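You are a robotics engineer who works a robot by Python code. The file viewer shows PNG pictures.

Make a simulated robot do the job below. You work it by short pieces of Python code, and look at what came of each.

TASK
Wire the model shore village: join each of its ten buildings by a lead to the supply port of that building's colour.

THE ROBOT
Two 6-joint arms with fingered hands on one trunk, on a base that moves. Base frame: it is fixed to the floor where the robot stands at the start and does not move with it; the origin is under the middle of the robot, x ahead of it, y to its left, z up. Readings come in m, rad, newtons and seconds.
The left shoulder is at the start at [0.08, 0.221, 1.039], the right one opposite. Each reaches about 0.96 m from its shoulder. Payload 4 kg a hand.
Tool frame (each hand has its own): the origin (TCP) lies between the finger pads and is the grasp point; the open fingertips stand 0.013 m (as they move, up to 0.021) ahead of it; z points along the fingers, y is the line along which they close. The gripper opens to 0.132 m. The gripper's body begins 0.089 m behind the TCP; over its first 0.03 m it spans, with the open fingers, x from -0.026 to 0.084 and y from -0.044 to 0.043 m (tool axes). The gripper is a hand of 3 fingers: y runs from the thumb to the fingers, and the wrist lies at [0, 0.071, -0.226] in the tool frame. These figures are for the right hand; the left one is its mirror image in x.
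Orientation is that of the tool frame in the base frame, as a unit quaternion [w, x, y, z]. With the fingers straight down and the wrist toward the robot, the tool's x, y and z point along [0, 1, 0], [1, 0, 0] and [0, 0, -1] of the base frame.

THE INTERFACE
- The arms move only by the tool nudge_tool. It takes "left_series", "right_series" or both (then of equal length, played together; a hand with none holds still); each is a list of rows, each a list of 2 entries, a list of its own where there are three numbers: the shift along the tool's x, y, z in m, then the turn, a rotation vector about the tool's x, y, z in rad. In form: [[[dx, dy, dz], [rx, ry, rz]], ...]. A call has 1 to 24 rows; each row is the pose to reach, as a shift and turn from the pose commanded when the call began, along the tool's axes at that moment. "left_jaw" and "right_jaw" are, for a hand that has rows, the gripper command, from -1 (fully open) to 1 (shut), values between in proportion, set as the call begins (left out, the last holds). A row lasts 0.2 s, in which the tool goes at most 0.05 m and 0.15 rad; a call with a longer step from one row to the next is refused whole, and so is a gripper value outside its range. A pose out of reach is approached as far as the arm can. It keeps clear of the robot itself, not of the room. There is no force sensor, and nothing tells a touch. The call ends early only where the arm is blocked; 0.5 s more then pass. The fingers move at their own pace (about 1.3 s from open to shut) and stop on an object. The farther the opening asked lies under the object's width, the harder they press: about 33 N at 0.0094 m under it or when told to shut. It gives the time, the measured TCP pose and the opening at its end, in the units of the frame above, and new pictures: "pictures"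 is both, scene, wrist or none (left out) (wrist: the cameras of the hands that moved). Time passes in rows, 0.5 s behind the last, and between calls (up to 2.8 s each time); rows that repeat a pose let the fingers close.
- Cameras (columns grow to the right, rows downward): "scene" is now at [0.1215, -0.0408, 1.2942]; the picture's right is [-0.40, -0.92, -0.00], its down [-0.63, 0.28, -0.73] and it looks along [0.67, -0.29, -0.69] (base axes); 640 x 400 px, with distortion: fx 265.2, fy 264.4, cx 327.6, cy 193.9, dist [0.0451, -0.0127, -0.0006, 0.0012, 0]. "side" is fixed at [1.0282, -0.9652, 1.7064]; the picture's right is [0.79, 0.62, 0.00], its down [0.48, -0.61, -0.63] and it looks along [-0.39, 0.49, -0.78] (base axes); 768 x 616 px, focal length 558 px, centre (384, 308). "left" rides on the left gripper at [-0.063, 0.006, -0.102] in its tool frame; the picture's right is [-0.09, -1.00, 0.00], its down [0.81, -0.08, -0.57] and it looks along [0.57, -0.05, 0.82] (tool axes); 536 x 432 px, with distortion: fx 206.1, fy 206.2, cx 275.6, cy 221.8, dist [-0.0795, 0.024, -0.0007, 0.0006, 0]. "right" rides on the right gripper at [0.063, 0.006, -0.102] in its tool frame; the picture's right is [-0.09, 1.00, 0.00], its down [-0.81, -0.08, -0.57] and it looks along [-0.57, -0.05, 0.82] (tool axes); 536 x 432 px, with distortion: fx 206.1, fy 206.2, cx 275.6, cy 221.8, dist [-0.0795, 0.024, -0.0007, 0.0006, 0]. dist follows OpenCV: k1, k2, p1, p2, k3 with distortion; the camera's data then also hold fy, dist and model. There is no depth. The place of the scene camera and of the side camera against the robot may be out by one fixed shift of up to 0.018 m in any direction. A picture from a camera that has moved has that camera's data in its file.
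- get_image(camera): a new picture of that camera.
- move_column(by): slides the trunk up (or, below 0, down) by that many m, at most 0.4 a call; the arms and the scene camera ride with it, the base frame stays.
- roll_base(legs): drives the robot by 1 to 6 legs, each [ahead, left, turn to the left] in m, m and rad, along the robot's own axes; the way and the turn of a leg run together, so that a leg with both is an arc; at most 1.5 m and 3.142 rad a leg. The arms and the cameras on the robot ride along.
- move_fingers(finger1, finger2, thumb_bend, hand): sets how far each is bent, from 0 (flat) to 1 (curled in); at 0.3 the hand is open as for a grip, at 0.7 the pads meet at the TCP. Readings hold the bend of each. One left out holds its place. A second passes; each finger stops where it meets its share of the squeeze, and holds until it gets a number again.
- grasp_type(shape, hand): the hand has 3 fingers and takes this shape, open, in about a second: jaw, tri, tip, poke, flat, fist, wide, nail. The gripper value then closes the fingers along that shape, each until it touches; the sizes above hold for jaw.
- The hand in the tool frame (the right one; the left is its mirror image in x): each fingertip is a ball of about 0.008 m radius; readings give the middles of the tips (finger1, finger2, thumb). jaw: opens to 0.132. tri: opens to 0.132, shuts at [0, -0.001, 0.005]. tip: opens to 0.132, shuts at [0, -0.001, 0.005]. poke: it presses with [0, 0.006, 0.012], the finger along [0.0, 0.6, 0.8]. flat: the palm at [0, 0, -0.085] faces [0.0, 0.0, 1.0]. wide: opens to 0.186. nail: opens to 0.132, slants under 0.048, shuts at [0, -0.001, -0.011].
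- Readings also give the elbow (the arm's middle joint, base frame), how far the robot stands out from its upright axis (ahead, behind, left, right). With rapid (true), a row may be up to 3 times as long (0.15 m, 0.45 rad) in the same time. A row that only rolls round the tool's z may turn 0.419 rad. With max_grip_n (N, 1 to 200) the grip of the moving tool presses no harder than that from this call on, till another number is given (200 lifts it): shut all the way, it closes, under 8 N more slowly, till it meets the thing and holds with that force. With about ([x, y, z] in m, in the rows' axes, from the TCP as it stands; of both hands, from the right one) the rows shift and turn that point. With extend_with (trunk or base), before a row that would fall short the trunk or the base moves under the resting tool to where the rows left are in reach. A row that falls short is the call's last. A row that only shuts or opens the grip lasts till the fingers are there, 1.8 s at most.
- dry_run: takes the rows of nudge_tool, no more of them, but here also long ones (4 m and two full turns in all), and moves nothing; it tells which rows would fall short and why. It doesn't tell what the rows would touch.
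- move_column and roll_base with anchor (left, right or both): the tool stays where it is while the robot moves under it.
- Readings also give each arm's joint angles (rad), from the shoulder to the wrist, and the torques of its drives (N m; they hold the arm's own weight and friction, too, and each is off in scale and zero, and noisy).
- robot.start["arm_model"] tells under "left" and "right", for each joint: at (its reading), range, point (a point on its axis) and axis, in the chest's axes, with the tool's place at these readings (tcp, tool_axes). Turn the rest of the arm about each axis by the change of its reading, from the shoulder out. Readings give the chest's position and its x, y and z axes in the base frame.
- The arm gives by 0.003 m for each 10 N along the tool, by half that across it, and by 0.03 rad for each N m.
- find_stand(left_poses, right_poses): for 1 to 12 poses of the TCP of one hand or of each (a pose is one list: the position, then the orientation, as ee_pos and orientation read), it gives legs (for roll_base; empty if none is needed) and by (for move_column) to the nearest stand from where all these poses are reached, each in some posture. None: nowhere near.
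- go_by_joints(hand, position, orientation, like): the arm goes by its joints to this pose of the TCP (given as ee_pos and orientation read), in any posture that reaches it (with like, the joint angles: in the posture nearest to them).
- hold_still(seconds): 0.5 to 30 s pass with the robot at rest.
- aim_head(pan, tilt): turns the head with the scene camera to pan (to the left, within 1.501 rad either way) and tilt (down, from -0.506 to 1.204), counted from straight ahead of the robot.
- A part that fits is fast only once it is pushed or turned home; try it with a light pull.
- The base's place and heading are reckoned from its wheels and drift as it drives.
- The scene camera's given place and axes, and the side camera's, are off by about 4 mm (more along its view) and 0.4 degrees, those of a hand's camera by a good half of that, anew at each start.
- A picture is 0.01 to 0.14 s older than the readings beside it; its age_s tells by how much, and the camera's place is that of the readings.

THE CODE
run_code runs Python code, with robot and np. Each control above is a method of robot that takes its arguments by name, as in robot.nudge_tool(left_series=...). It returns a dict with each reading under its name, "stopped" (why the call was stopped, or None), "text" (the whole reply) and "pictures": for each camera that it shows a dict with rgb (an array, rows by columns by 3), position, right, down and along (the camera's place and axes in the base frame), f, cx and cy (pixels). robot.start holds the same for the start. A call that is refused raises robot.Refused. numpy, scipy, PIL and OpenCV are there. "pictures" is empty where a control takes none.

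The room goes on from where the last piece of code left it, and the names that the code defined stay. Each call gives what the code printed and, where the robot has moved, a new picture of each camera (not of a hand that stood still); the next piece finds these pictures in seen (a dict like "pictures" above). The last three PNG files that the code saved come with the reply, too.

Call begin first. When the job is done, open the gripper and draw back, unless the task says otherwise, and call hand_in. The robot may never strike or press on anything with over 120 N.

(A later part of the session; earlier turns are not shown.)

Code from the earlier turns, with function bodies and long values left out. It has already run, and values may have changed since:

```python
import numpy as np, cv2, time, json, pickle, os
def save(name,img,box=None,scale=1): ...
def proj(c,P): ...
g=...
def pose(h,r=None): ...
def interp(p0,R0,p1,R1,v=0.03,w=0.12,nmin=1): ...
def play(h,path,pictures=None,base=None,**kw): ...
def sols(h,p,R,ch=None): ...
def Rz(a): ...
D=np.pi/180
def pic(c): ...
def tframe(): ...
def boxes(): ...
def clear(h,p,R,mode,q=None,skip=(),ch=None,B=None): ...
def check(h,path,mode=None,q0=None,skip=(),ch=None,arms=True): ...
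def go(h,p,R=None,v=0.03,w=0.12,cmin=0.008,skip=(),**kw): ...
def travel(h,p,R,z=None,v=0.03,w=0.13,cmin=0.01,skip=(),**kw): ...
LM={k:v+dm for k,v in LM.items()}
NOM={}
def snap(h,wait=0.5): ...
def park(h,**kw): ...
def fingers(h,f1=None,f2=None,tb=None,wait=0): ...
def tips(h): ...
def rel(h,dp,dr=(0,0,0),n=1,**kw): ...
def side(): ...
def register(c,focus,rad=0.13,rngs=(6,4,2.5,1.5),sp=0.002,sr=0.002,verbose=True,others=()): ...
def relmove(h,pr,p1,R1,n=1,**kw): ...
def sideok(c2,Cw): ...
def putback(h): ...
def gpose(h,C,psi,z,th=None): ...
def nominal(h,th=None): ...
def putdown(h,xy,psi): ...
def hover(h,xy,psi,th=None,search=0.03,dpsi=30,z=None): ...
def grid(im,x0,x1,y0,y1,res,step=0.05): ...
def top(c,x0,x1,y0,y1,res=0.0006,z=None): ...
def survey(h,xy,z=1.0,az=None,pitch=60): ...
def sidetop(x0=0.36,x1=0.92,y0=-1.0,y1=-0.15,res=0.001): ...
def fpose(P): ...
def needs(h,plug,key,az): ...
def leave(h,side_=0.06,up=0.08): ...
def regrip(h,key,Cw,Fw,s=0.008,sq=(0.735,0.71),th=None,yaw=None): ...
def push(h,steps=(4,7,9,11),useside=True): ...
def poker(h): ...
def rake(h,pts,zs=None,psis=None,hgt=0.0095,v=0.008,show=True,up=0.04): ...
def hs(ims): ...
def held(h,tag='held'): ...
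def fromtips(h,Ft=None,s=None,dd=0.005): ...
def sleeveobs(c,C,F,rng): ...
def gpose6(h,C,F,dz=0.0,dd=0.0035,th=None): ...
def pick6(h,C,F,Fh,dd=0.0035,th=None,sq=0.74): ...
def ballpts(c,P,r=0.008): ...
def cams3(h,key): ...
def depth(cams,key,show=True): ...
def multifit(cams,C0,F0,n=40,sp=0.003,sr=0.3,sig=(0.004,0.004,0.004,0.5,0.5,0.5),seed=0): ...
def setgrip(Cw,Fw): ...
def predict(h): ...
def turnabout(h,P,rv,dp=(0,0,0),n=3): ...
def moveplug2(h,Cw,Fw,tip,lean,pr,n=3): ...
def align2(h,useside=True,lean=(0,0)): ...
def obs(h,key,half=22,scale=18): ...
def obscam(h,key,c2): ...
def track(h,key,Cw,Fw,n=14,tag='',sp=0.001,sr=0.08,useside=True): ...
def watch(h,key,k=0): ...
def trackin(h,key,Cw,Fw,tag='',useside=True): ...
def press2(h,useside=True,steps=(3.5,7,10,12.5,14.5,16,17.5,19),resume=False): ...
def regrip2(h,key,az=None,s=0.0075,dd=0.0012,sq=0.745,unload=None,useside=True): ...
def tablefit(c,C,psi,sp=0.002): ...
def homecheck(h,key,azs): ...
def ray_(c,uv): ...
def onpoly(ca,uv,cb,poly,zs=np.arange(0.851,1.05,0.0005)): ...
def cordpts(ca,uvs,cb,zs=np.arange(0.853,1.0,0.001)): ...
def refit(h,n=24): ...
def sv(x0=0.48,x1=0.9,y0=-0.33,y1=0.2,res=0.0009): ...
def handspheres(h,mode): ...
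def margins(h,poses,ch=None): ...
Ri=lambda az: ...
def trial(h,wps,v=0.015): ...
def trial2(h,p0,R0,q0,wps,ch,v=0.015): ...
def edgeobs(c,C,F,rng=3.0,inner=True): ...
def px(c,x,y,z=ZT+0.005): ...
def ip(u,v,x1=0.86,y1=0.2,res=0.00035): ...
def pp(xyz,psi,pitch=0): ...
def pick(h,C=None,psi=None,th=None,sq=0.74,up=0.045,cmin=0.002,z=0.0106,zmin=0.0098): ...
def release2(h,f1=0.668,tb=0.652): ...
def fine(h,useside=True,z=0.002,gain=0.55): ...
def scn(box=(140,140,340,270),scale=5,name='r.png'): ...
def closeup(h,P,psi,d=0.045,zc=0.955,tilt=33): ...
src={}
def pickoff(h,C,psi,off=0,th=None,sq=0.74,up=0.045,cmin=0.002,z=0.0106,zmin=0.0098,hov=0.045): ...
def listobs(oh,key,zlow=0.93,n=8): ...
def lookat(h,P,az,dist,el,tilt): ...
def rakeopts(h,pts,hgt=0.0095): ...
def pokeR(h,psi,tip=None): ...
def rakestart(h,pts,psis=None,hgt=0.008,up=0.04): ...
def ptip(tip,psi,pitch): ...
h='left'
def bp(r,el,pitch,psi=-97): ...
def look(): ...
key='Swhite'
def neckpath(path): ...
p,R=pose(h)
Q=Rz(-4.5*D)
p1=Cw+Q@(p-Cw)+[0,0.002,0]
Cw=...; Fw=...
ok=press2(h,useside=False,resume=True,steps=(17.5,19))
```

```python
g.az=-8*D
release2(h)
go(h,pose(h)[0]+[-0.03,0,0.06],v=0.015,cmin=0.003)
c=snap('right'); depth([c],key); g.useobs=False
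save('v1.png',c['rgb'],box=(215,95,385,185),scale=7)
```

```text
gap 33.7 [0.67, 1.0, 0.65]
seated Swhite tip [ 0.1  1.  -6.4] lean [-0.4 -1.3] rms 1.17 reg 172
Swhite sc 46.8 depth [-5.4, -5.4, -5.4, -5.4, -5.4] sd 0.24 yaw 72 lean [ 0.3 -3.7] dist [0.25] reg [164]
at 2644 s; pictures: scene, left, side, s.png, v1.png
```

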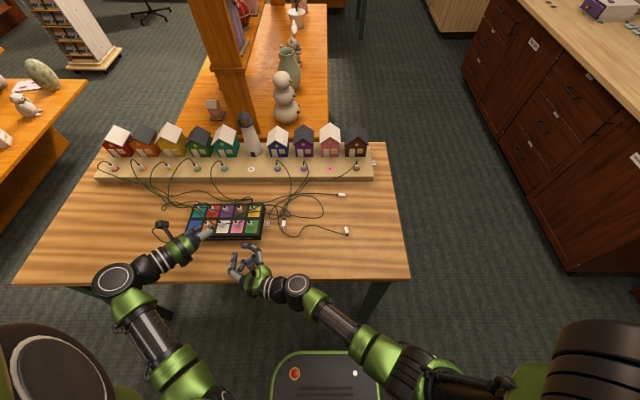

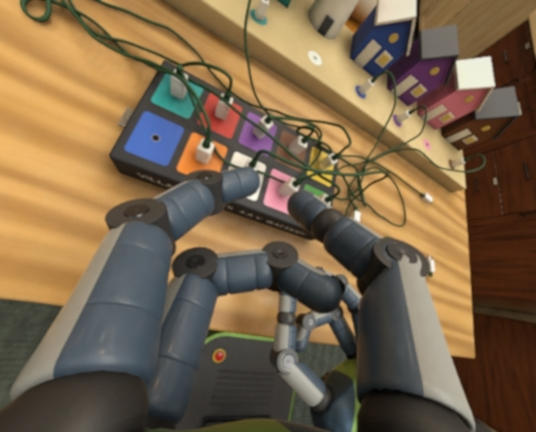

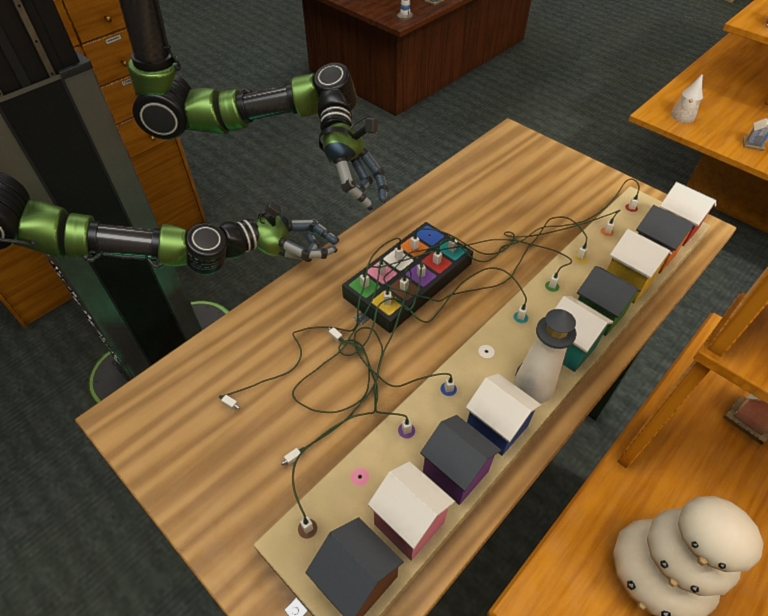

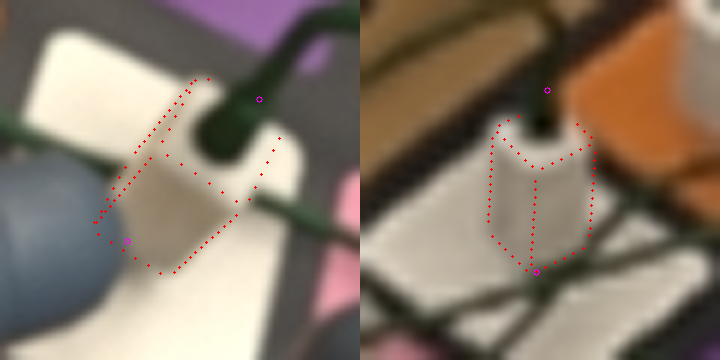

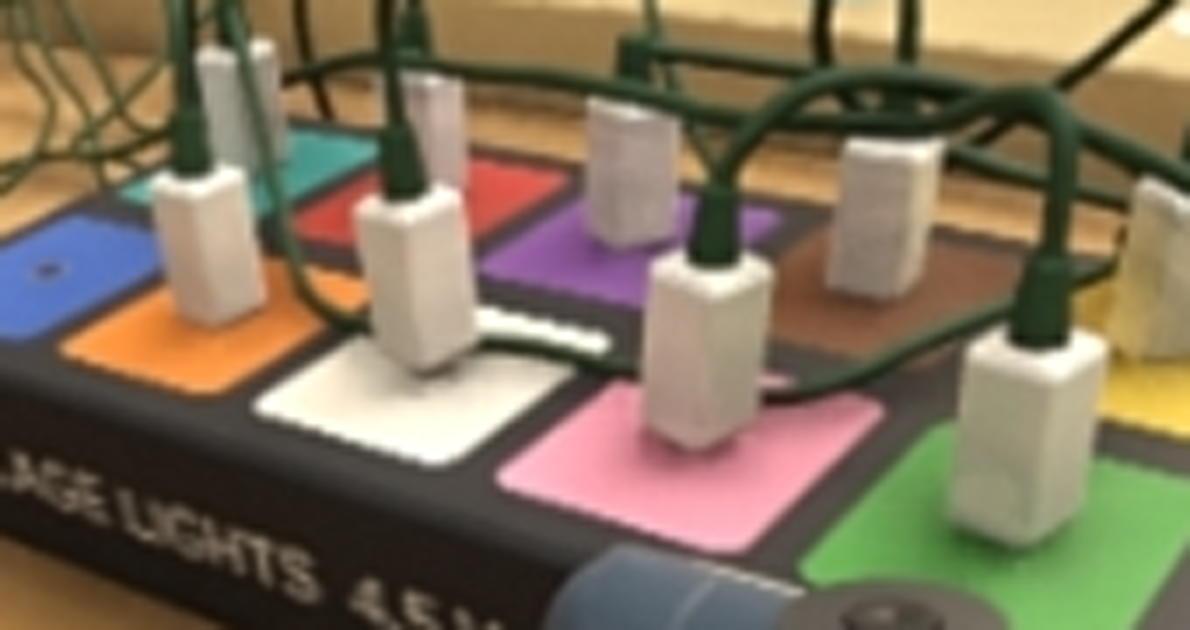

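```python
park('left'); h='right'; fingers(h,0.36,None,0.5,wait=0.8)
H=LM['Swhite']
c1=survey(h,(H[0]-0.035,H[1]-0.005),0.985,az=0,pitch=58)
save('v1.png',top(c1,0.54,0.72,-0.50,-0.24,0.0002,z=0.893))
c2=lookat(h,H+[0.005,0,0.005],75,0.23,38,10)
if c2: 
    uv=proj(c2,H[None])[0]; save('v2.png',c2['rgb'],box=(int(uv[0])-60,int(uv[1])-55,int(uv[0])+60,int(uv[1])+35),scale=9)
```

```text
[ 0.557 -0.447  0.957]
at 2655 s; pictures: scene, right, left, side, v1.png, v2.png
```

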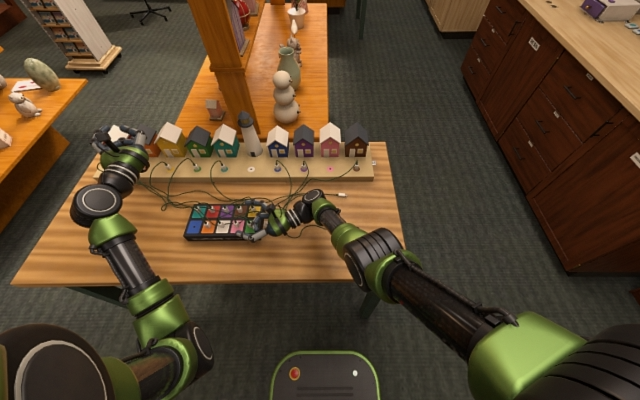

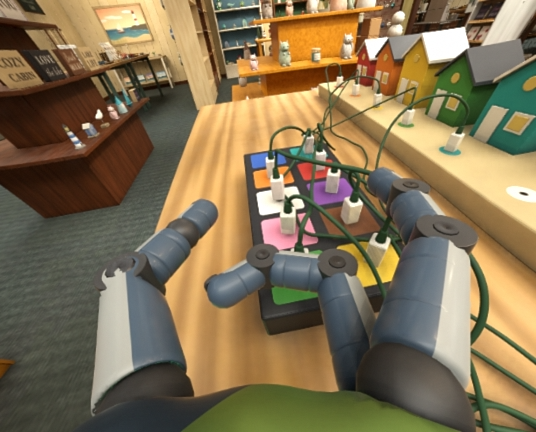

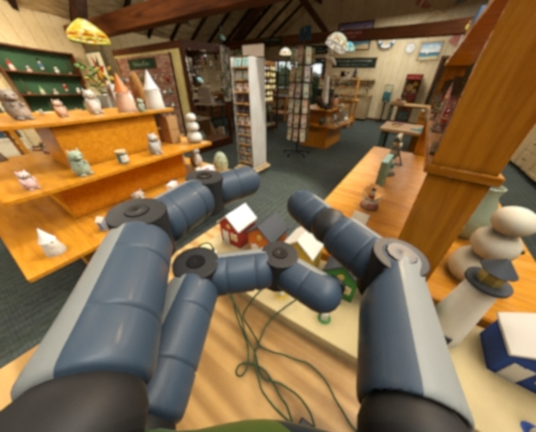

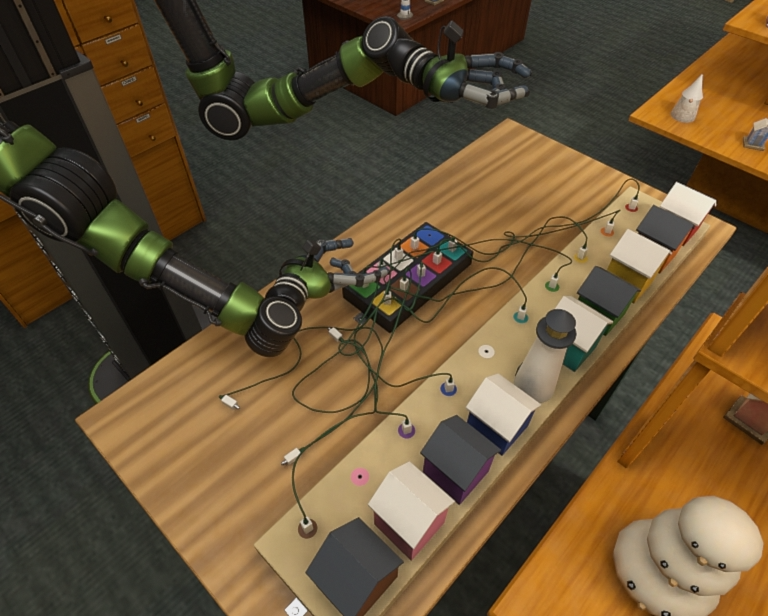

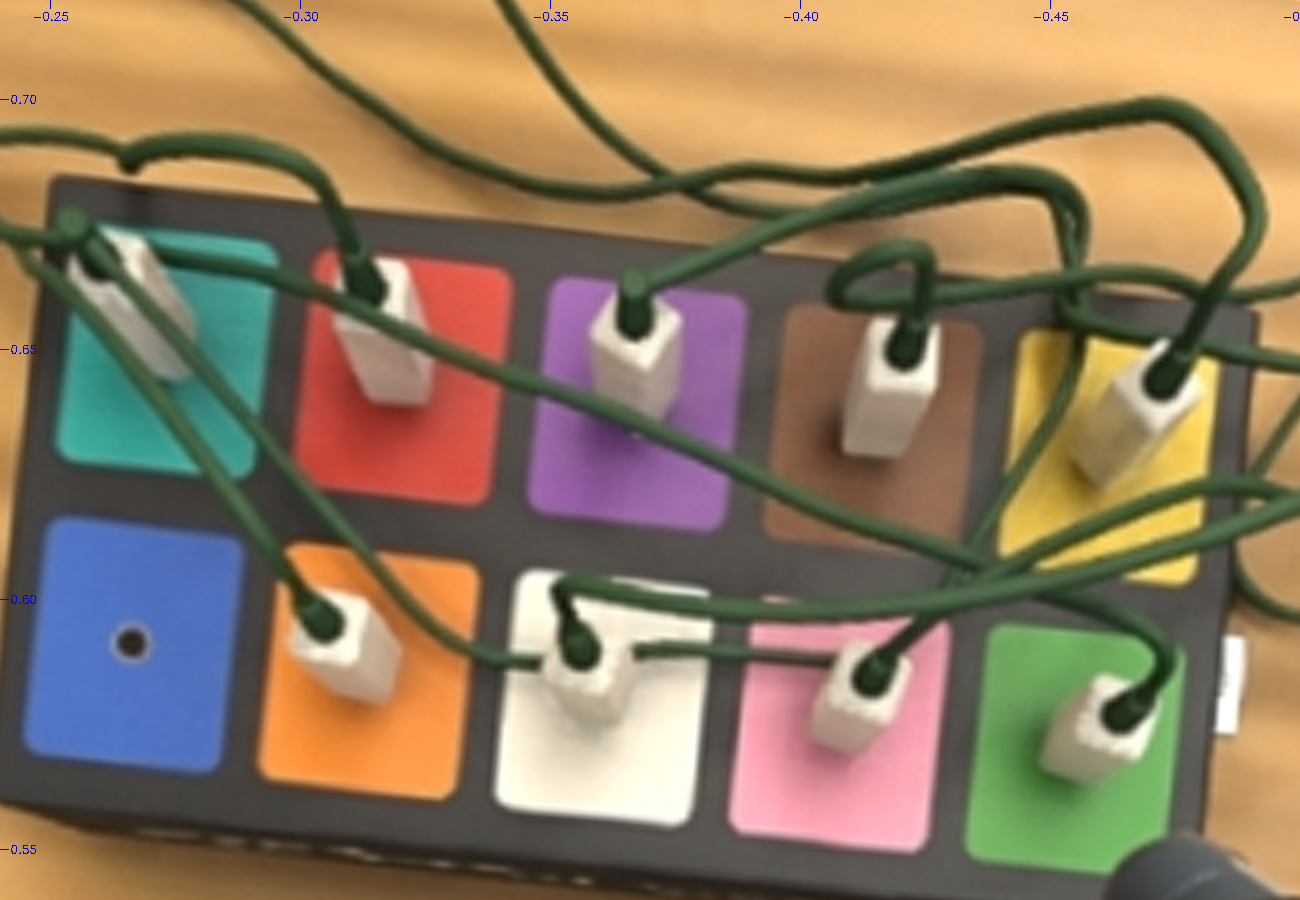

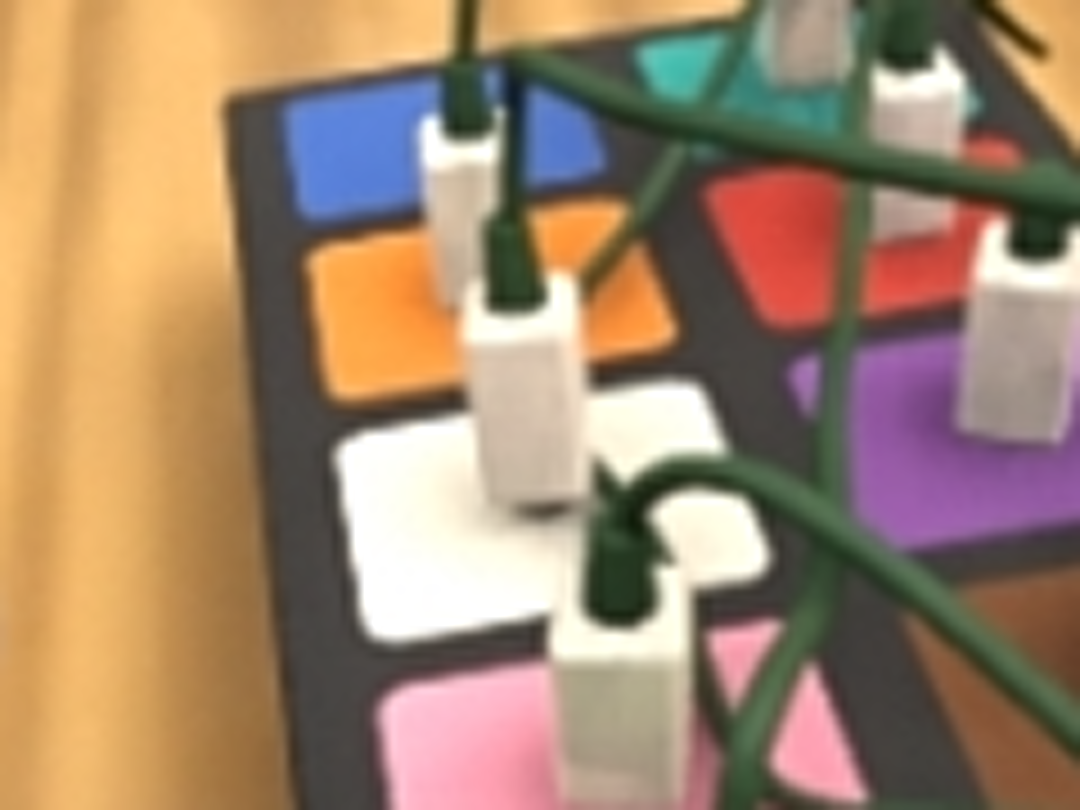

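```python
go(h,pose(h)[0]+[-0.02,-0.02,0.08],v=0.015,cmin=0.003)
poker(h)
def rakeopts2(h,pts,zs,hgt=0.0083,psis=range(-180,180,10)):
    f1=tips(h)[0]; P=[np.array([p[0],p[1],zs+hgt]) for p in pts]
    for psi in psis:
        R=pokeR(h,psi*D); so=[(m,q) for m,q in sols(h,P[0]-R@f1,R) if q[5]<0]
        if not so or so[0][0]<0.08: continue
        k=check(h,[(p-R@f1+[0,0,dz],R) for p,dz in [(P[0],0.04),(P[0],0.02)]+[(p,0) for p in P]],q0=so[0][1],skip=('table','supply'))
        if k['c'][0]>0: print(psi,k['m'],k['c'],'cam',(P[0]-R@f1+R@NOM[h][0]).round(3),'thumb',(P[0]+R@(tips(h)[2]-f1)).round(3),'f2',(P[0]+R@(tips(h)[1]-f1)).round(3))
mid=(LM['Swhite']+LM['Spink'])/2; print(mid)
pts=[(mid[0]-0.003,mid[1]),(mid[0]+0.018,mid[1]+0.002)]
for g.ptilt in (15,30,45): print(g.ptilt); rakeopts2('right',pts,0.891)
```

```text
[ 0.5783 -0.3839  0.8911]
15
30
100 -9 (0.0047988078519154535, 'Spink', 2) cam [ 0.58  -0.435  1.023] thumb [ 0.646 -0.358  0.945] f2 [ 0.619 -0.35   0.986]
45
100 0.333 (0.0003, 'Spink', 4) cam [ 0.549 -0.441  1.017] thumb [ 0.632 -0.36   0.963] f2 [ 0.596 -0.355  0.995]
130 -8 (9, None, None) cam [ 0.581 -0.446  1.017] thumb [ 0.613 -0.335  0.963] f2 [ 0.578 -0.348  0.995]
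140 -8 (9, None, None) cam [ 0.591 -0.445  1.017] thumb [ 0.604 -0.329  0.963] f2 [ 0.572 -0.348  0.995]
at 2659 s; pictures: scene, right, side
```

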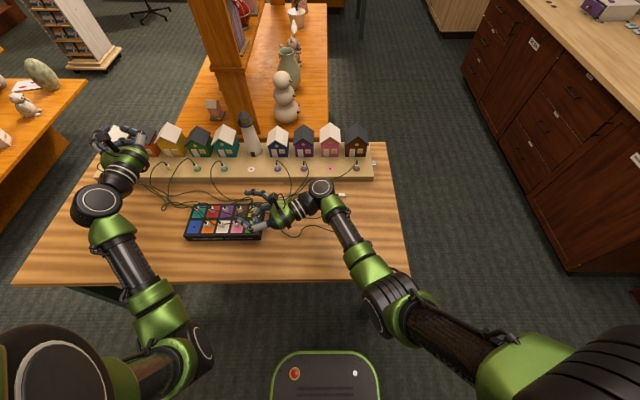

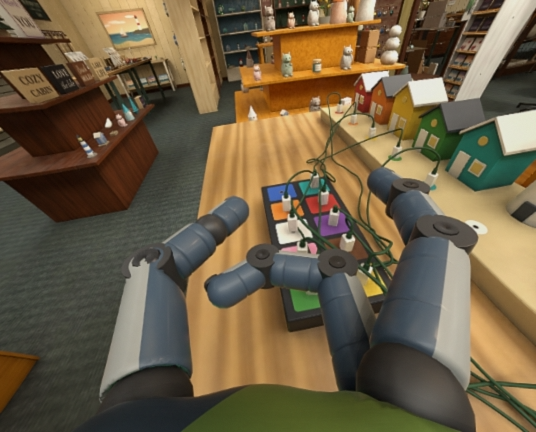

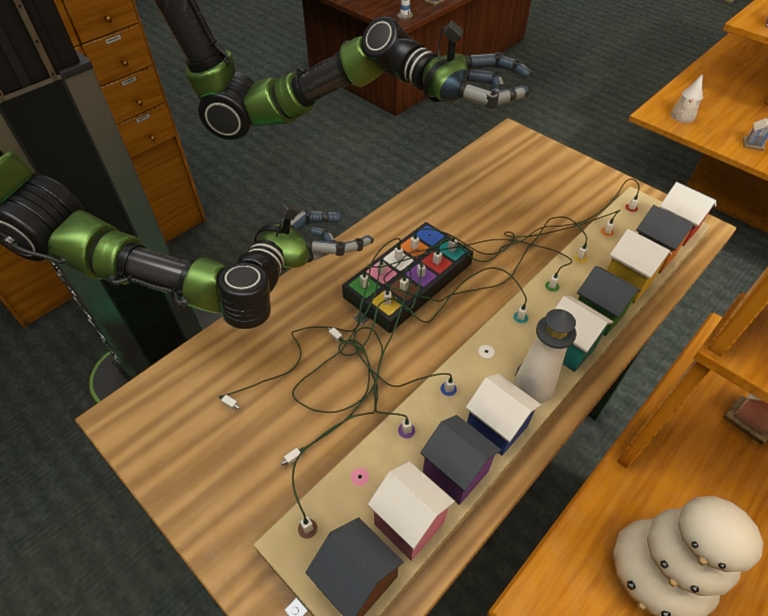

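```python
park('right'); h='left'; poker(h)
for g.ptilt in (20,30,40): print(g.ptilt); rakeopts2('left',pts,0.891,psis=range(-130,-50,5))
```

```text
20
-95 0.092 (0.0004, 'Swhite', 4) cam [ 0.597 -0.334  1.021] thumb [ 0.655 -0.403  0.931] f2 [ 0.638 -0.413  0.976]
-75 0.167 (0.0008, 'Spurple', 14) cam [ 0.579 -0.329  1.021] thumb [ 0.657 -0.375  0.931] f2 [ 0.644 -0.39   0.976]
30
-95 0.186 (0.0005, 'Swhite', 4) cam [ 0.576 -0.332  1.022] thumb [ 0.648 -0.403  0.945] f2 [ 0.623 -0.412  0.986]
-80 0.109 (0.0011, 'Spink', 4) cam [ 0.563 -0.333  1.022] thumb [ 0.651 -0.383  0.945] f2 [ 0.629 -0.398  0.986]
40
-95 0.405 (0.0011, 'Swhite', 4) cam [ 0.555 -0.33   1.019] thumb [ 0.639 -0.402  0.957] f2 [ 0.608 -0.41   0.993]
-90 0.106 (0.0036, 'Swhite', 4) cam [ 0.55  -0.332  1.019] thumb [ 0.641 -0.396  0.957] f2 [ 0.61  -0.407  0.993]
-80 0.286 (0.0001, 'Spink', 4) cam [ 0.542 -0.337  1.019] thumb [ 0.642 -0.385  0.957] f2 [ 0.613 -0.401  0.993]
at 2668 s; pictures: scene, right, left, side
```

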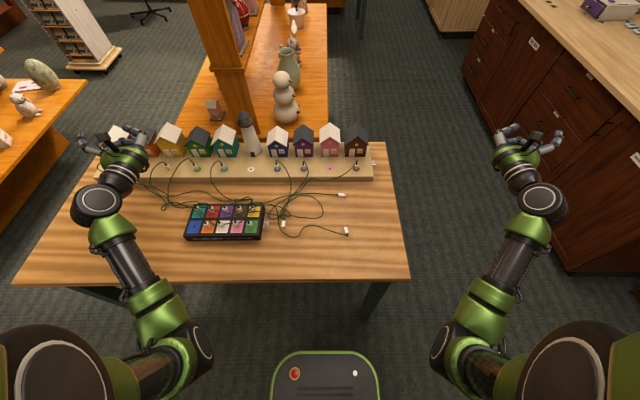

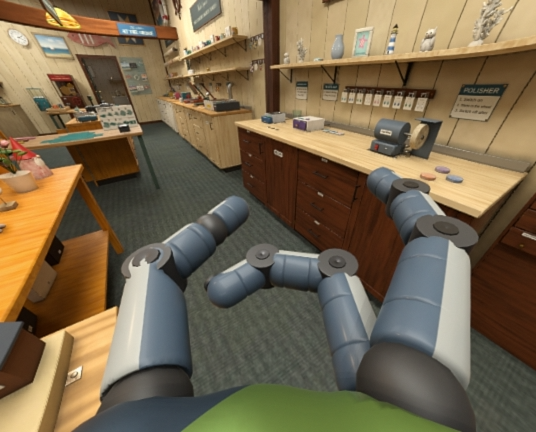

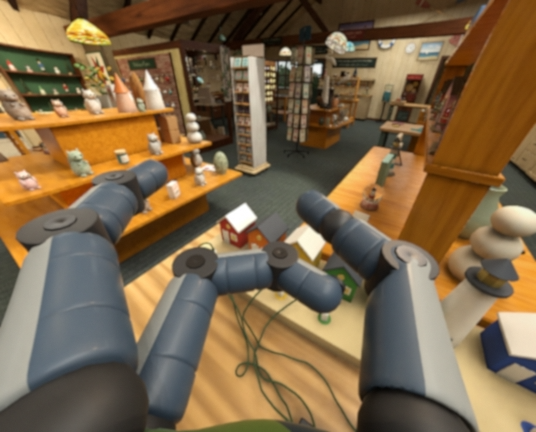

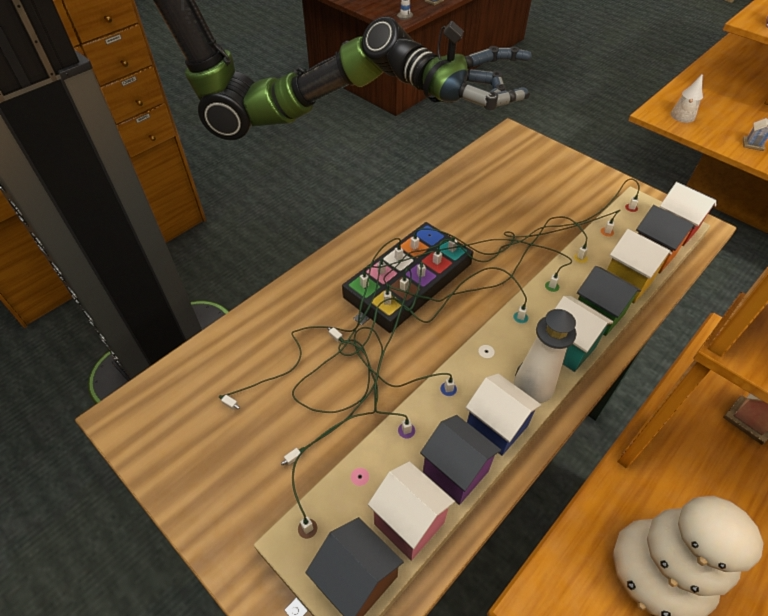

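```python
o,Rt=tframe(); nn=Rt[:,0]; print(nn)
pts=[tuple((mid-0.003*nn)[:2]),tuple((mid+0.018*nn)[:2])]
for g.ptilt in (30,40,50): print(g.ptilt); rakeopts2('left',pts,0.891,psis=range(-106,-84,3))
```

```text
[ 0.9937 -0.1124  0.    ]
30
-103 0.446 (0.001, 'Swhite', 4) cam [ 0.583 -0.332  1.022] thumb [ 0.645 -0.412  0.945] f2 [ 0.619 -0.418  0.986]
-100 0.356 (0.0024, 'Swhite', 4) cam [ 0.581 -0.332  1.022] thumb [ 0.646 -0.408  0.945] f2 [ 0.621 -0.415  0.986]
-97 0.258 (0.0037, 'Swhite', 4) cam [ 0.578 -0.332  1.022] thumb [ 0.648 -0.405  0.945] f2 [ 0.622 -0.413  0.986]
-94 0.152 (0.0031, 'Spink', 4) cam [ 0.575 -0.332  1.022] thumb [ 0.649 -0.401  0.945] f2 [ 0.624 -0.41   0.986]
-91 0.039 (0.0018, 'Spink', 4) cam [ 0.573 -0.332  1.022] thumb [ 0.649 -0.397  0.945] f2 [ 0.625 -0.408  0.986]
40
-103 0.661 (0.0009, 'Swhite', 4) cam [ 0.563 -0.327  1.019] thumb [ 0.636 -0.41   0.957] f2 [ 0.604 -0.414  0.993]
-100 0.627 (0.0024, 'Swhite', 4) cam [ 0.56  -0.328  1.019] thumb [ 0.637 -0.407  0.957] f2 [ 0.605 -0.413  0.993]
-97 0.504 (0.004, 'Swhite', 4) cam [ 0.557 -0.329  1.019] thumb [ 0.639 -0.404  0.957] f2 [ 0.607 -0.411  0.993]
-94 0.353 (0.0033, 'Spink', 4) cam [ 0.554 -0.33   1.019] thumb [ 0.64  -0.4    0.957] f2 [ 0.608 -0.409  0.993]
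-91 0.174 (0.0018, 'Spink', 4) cam [ 0.551 -0.331  1.019] thumb [ 0.64  -0.397  0.957] f2 [ 0.609 -0.408  0.993]
50
-106 0.691 (0.0001, 'Swhite', 4) cam [ 0.546 -0.321  1.013] thumb [ 0.624 -0.41   0.968] f2 [ 0.586 -0.411  0.998]
-103 0.681 (0.0017, 'Swhite', 4) cam [ 0.543 -0.323  1.013] thumb [ 0.625 -0.408  0.968] f2 [ 0.587 -0.41   0.998]
-100 0.673 (0.0033, 'Swhite', 4) cam [ 0.54  -0.325  1.013] thumb [ 0.627 -0.405  0.968] f2 [ 0.589 -0.41   0.998]
-97 0.667 (0.0049, 'Swhite', 4) cam [ 0.537 -0.327  1.013] thumb [ 0.628 -0.402  0.968] f2 [ 0.59  -0.409  0.998]
-94 0.663 (0.0041, 'Spink', 4) cam [ 0.534 -0.329  1.013] thumb [ 0.629 -0.4    0.968] f2 [ 0.591 -0.408  0.998]
-91 0.661 (0.0025, 'Spink', 4) cam [ 0.531 -0.331  1.013] thumb [ 0.629 -0.397  0.968] f2 [ 0.593 -0.407  0.998]
-88 -8 (9, None, None) cam [ 0.528 -0.333  1.013] thumb [ 0.63  -0.394  0.968] f2 [ 0.594 -0.406  0.998]
-85 -8 (9, None, None) cam [ 0.526 -0.336  1.013] thumb [ 0.63  -0.391  0.968] f2 [ 0.595 -0.405  0.998]
at 2668 s; pictures: none, as the robot has not moved
```

```python
g.ptilt=48; f1=tips(h)[0]; R=pokeR(h,-96*D); P0=mid-0.024*nn; P0[2]=0.891+0.0088
print(check(h,[(P0-R@f1+[0,0,dz],R) for dz in (0.09,0.04,0)],q0=[q for m,q in sols(h,P0-R@f1,R) if q[5]<0][0],skip=('supply',)))
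travel(h,P0-R@f1+[0,0,0.09],R); c=snap(h); relmove(h,c['pose'],P0-R@f1+[0,0,0.004],R,n=9)
for it in range(2):
    c=register(snap(h),'Swhite',verbose=False); pp_,RR=c['pose']; e=P0-(RR@c['tips'][0]+pp_); print('err',(e*1000).round(1),c.get('shift'))
    if np.linalg.norm(e)>0.001: rel(h,e*[0.8,0.8,0.8])
save('v1.png',side()['rgb'],box=(330,200,470,330),scale=7)
```

```text
{'m': 0.475, 'c': (0.0147, 'Spink', 0), 'a': 0.329, 'q': array([ 0.2923, -0.2609,  0.    ,  1.8328,  1.4588, -0.2863,  1.6786])}
err [-0.4  1.2 -3.8] [ 0.0003 -0.0006 -0.0009 -0.0008  0.0002 -0.0008]
err [ 0.7  0.9 -0.9] [ 0.001   0.     -0.0007 -0.0011  0.0001  0.    ]
at 2676 s; pictures: scene, left, side, v1.png
```

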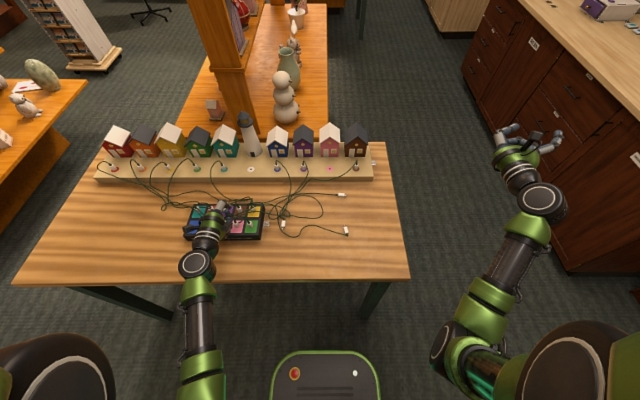

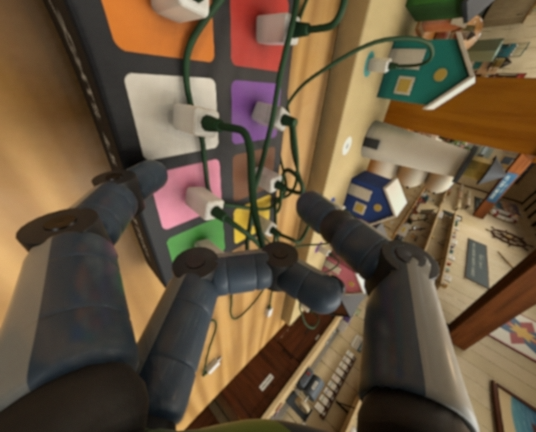

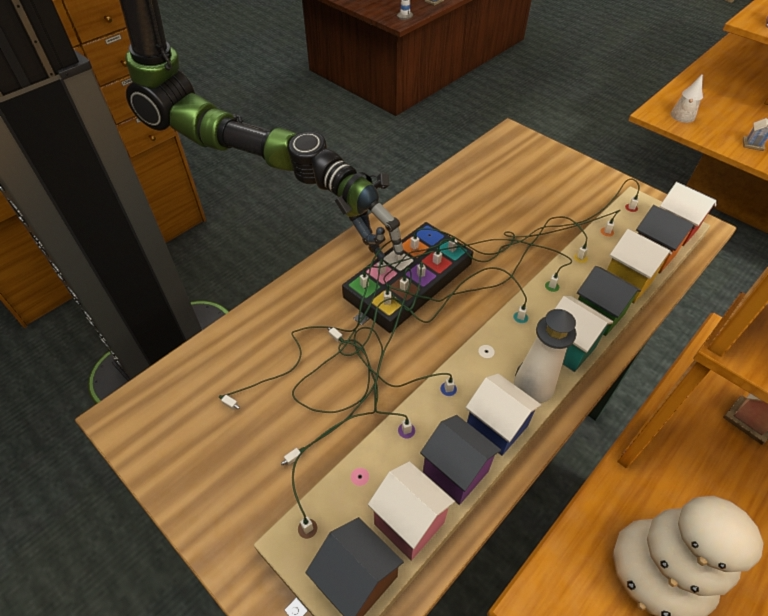

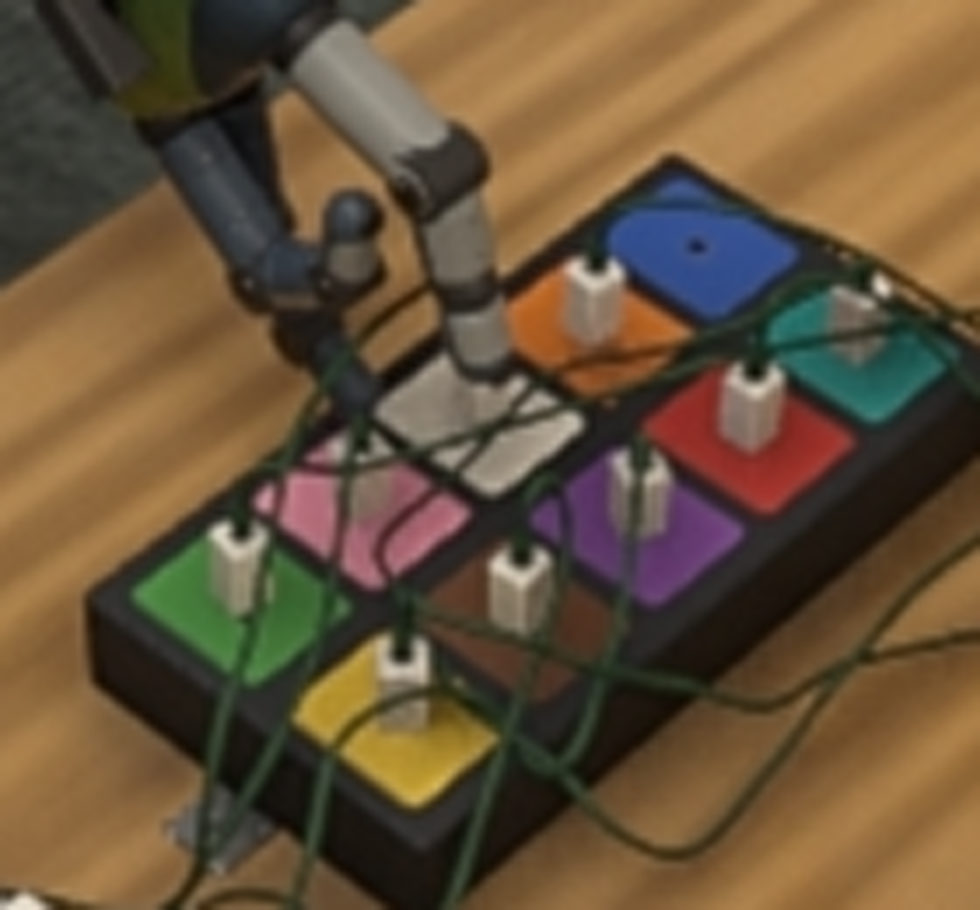

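```python
ims=[]
for d in (0.024,0.010,0.010):
    rel(h,d*nn,n=int(d/0.003)); ims.append(cv2.resize(pic(h)['rgb'][40:260,70:330],None,fx=2.4,fy=2.4,interpolation=cv2.INTER_CUBIC))
save('v1.png',np.hstack(ims))
```

```text
at 2680 s; pictures: scene, left, side, v1.png
```

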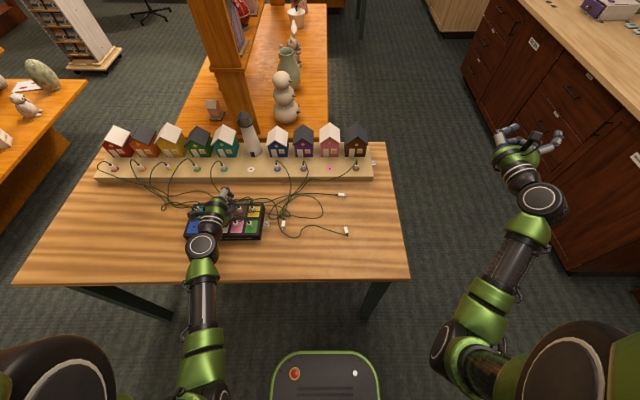

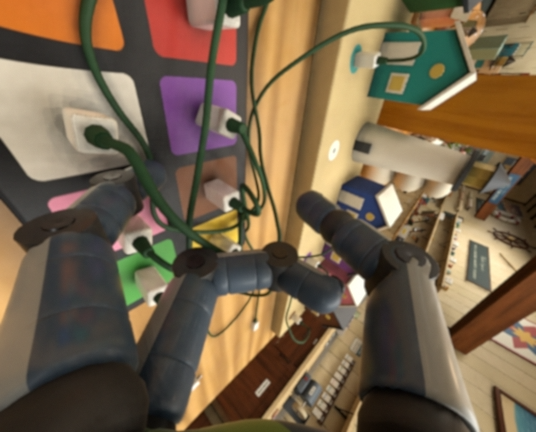

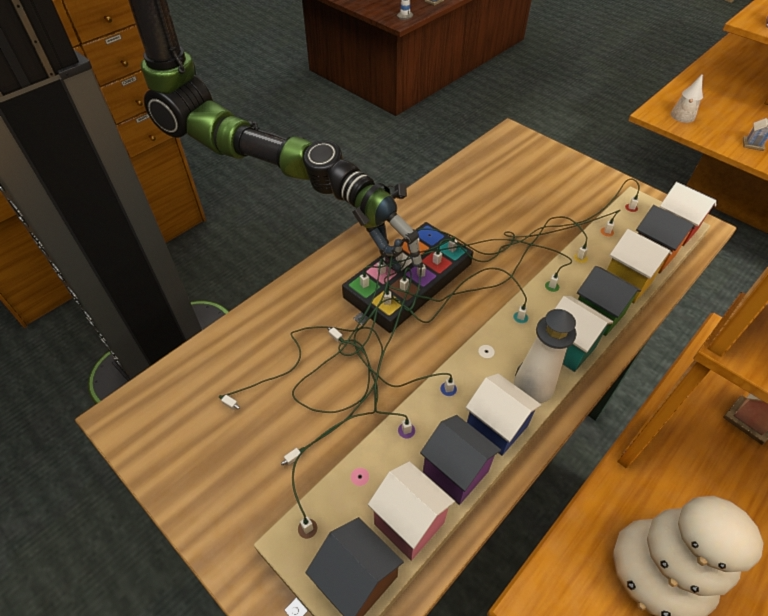

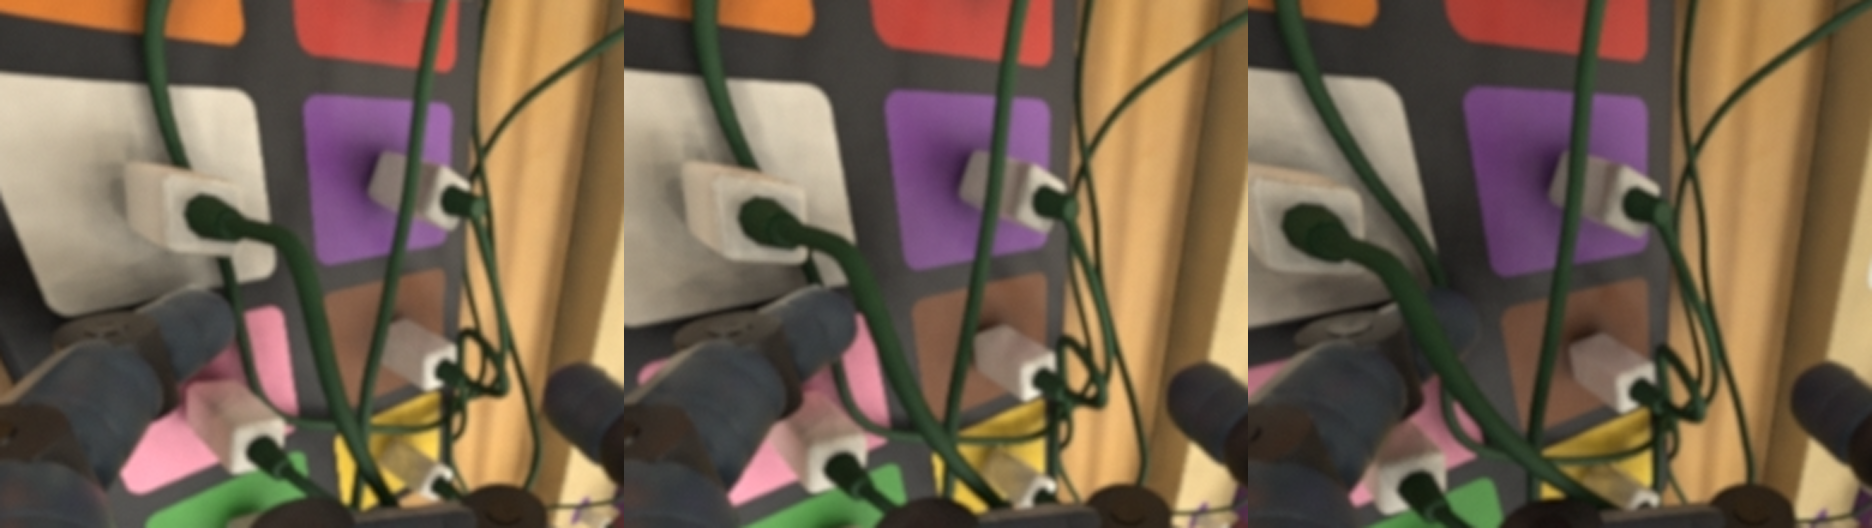

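```python
print(pose('left'))
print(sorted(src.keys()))
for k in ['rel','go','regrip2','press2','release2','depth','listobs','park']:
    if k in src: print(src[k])
```

```text
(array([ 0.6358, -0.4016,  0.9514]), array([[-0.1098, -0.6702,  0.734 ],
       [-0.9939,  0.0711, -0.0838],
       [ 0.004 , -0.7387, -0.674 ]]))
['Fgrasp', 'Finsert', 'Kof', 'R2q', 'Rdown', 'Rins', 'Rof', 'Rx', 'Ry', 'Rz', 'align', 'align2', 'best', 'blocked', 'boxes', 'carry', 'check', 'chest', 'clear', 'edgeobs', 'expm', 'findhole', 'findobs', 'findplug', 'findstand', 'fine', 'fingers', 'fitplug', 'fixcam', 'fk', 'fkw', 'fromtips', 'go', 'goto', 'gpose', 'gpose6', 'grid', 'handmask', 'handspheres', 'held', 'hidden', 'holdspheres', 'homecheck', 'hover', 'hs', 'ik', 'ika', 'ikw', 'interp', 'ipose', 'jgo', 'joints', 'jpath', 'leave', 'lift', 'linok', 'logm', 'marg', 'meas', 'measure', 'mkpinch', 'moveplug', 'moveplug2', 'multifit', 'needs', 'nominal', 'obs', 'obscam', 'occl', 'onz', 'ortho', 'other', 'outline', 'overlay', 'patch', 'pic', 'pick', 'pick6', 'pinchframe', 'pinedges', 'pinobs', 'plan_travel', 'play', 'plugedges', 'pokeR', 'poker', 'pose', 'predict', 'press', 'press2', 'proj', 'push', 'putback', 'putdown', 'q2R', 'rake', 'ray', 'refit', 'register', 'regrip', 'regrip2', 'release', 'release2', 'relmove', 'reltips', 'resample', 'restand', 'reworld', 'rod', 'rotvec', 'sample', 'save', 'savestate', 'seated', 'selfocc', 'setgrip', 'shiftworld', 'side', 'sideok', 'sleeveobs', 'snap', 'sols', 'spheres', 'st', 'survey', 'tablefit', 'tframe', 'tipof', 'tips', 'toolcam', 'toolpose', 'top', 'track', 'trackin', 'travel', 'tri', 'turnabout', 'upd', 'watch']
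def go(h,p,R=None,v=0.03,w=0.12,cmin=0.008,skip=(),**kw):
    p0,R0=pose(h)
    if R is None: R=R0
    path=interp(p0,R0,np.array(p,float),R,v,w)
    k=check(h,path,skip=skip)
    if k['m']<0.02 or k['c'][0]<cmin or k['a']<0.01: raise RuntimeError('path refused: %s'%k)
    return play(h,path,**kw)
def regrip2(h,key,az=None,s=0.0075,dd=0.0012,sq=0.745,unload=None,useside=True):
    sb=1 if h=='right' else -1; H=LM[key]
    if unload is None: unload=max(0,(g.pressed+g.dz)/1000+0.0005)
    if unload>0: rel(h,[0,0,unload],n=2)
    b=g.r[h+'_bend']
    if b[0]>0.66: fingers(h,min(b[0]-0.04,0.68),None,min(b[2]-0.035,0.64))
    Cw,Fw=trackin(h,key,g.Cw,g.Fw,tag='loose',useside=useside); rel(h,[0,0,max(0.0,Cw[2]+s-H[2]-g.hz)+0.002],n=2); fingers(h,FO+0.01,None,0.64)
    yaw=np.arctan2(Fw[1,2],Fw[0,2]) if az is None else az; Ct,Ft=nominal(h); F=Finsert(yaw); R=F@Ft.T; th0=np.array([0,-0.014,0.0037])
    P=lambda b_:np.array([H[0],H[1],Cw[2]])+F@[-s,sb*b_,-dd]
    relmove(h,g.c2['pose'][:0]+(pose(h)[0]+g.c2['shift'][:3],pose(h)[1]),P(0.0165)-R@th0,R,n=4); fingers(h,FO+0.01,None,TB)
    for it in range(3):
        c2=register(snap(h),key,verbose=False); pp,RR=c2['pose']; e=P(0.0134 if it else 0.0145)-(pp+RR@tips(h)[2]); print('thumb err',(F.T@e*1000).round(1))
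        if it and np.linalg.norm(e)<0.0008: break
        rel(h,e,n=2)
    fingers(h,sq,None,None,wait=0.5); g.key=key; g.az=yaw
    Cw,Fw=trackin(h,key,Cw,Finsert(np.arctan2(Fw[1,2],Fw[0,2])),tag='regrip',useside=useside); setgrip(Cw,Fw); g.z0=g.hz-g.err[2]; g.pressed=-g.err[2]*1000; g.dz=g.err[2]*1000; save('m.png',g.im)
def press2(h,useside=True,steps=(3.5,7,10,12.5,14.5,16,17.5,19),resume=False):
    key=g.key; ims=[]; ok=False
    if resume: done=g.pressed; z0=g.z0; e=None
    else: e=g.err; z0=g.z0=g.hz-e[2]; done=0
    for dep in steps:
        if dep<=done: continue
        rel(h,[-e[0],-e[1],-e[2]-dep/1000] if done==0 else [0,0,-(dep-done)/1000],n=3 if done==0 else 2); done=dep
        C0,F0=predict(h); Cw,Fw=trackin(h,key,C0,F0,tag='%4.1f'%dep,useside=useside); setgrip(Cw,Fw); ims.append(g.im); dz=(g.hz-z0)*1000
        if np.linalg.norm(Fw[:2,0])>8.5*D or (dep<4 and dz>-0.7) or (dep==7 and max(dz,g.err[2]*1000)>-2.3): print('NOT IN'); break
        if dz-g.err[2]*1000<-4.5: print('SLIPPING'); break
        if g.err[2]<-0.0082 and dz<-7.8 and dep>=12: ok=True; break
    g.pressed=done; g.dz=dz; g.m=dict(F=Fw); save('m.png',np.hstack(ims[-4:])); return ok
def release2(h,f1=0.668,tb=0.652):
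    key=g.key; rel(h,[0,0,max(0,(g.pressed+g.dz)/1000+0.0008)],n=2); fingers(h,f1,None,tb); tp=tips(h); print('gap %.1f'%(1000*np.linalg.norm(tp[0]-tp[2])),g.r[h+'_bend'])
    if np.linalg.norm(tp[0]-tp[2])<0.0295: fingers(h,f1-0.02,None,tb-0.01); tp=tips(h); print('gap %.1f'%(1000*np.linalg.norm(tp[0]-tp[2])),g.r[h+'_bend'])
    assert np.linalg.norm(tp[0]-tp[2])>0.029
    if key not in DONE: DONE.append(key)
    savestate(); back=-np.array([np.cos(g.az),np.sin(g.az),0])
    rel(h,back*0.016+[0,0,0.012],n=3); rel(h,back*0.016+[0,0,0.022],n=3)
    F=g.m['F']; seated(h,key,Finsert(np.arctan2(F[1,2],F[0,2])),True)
at 2680 s; pictures: none, as the robot has not moved
```

```python
rel('left',-0.022*nn+[0,0,0.001],n=4); rel('left',-0.022*nn+[0,0,0.001],n=4)
c=snap('left'); save('v1.png',c['rgb'],scale=2)
s=side(); uv=proj(s,np.array([LM['Swhite']]))[0]; print(uv)
save('v2.png',s['rgb'],box=(int(uv[0]-70),int(uv[1]-60),int(uv[0]+70),int(uv[1]+60)),scale=7)
print(pose('left'))
```

```text
[397.9064 259.0031]
(array([ 0.5912, -0.3954,  0.9549]), array([[-0.1116, -0.6668,  0.7368],
       [-0.9937,  0.0716, -0.0858],
       [ 0.0045, -0.7418, -0.6707]]))
at 2683 s; pictures: scene, left, side, v1.png, v2.png
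```

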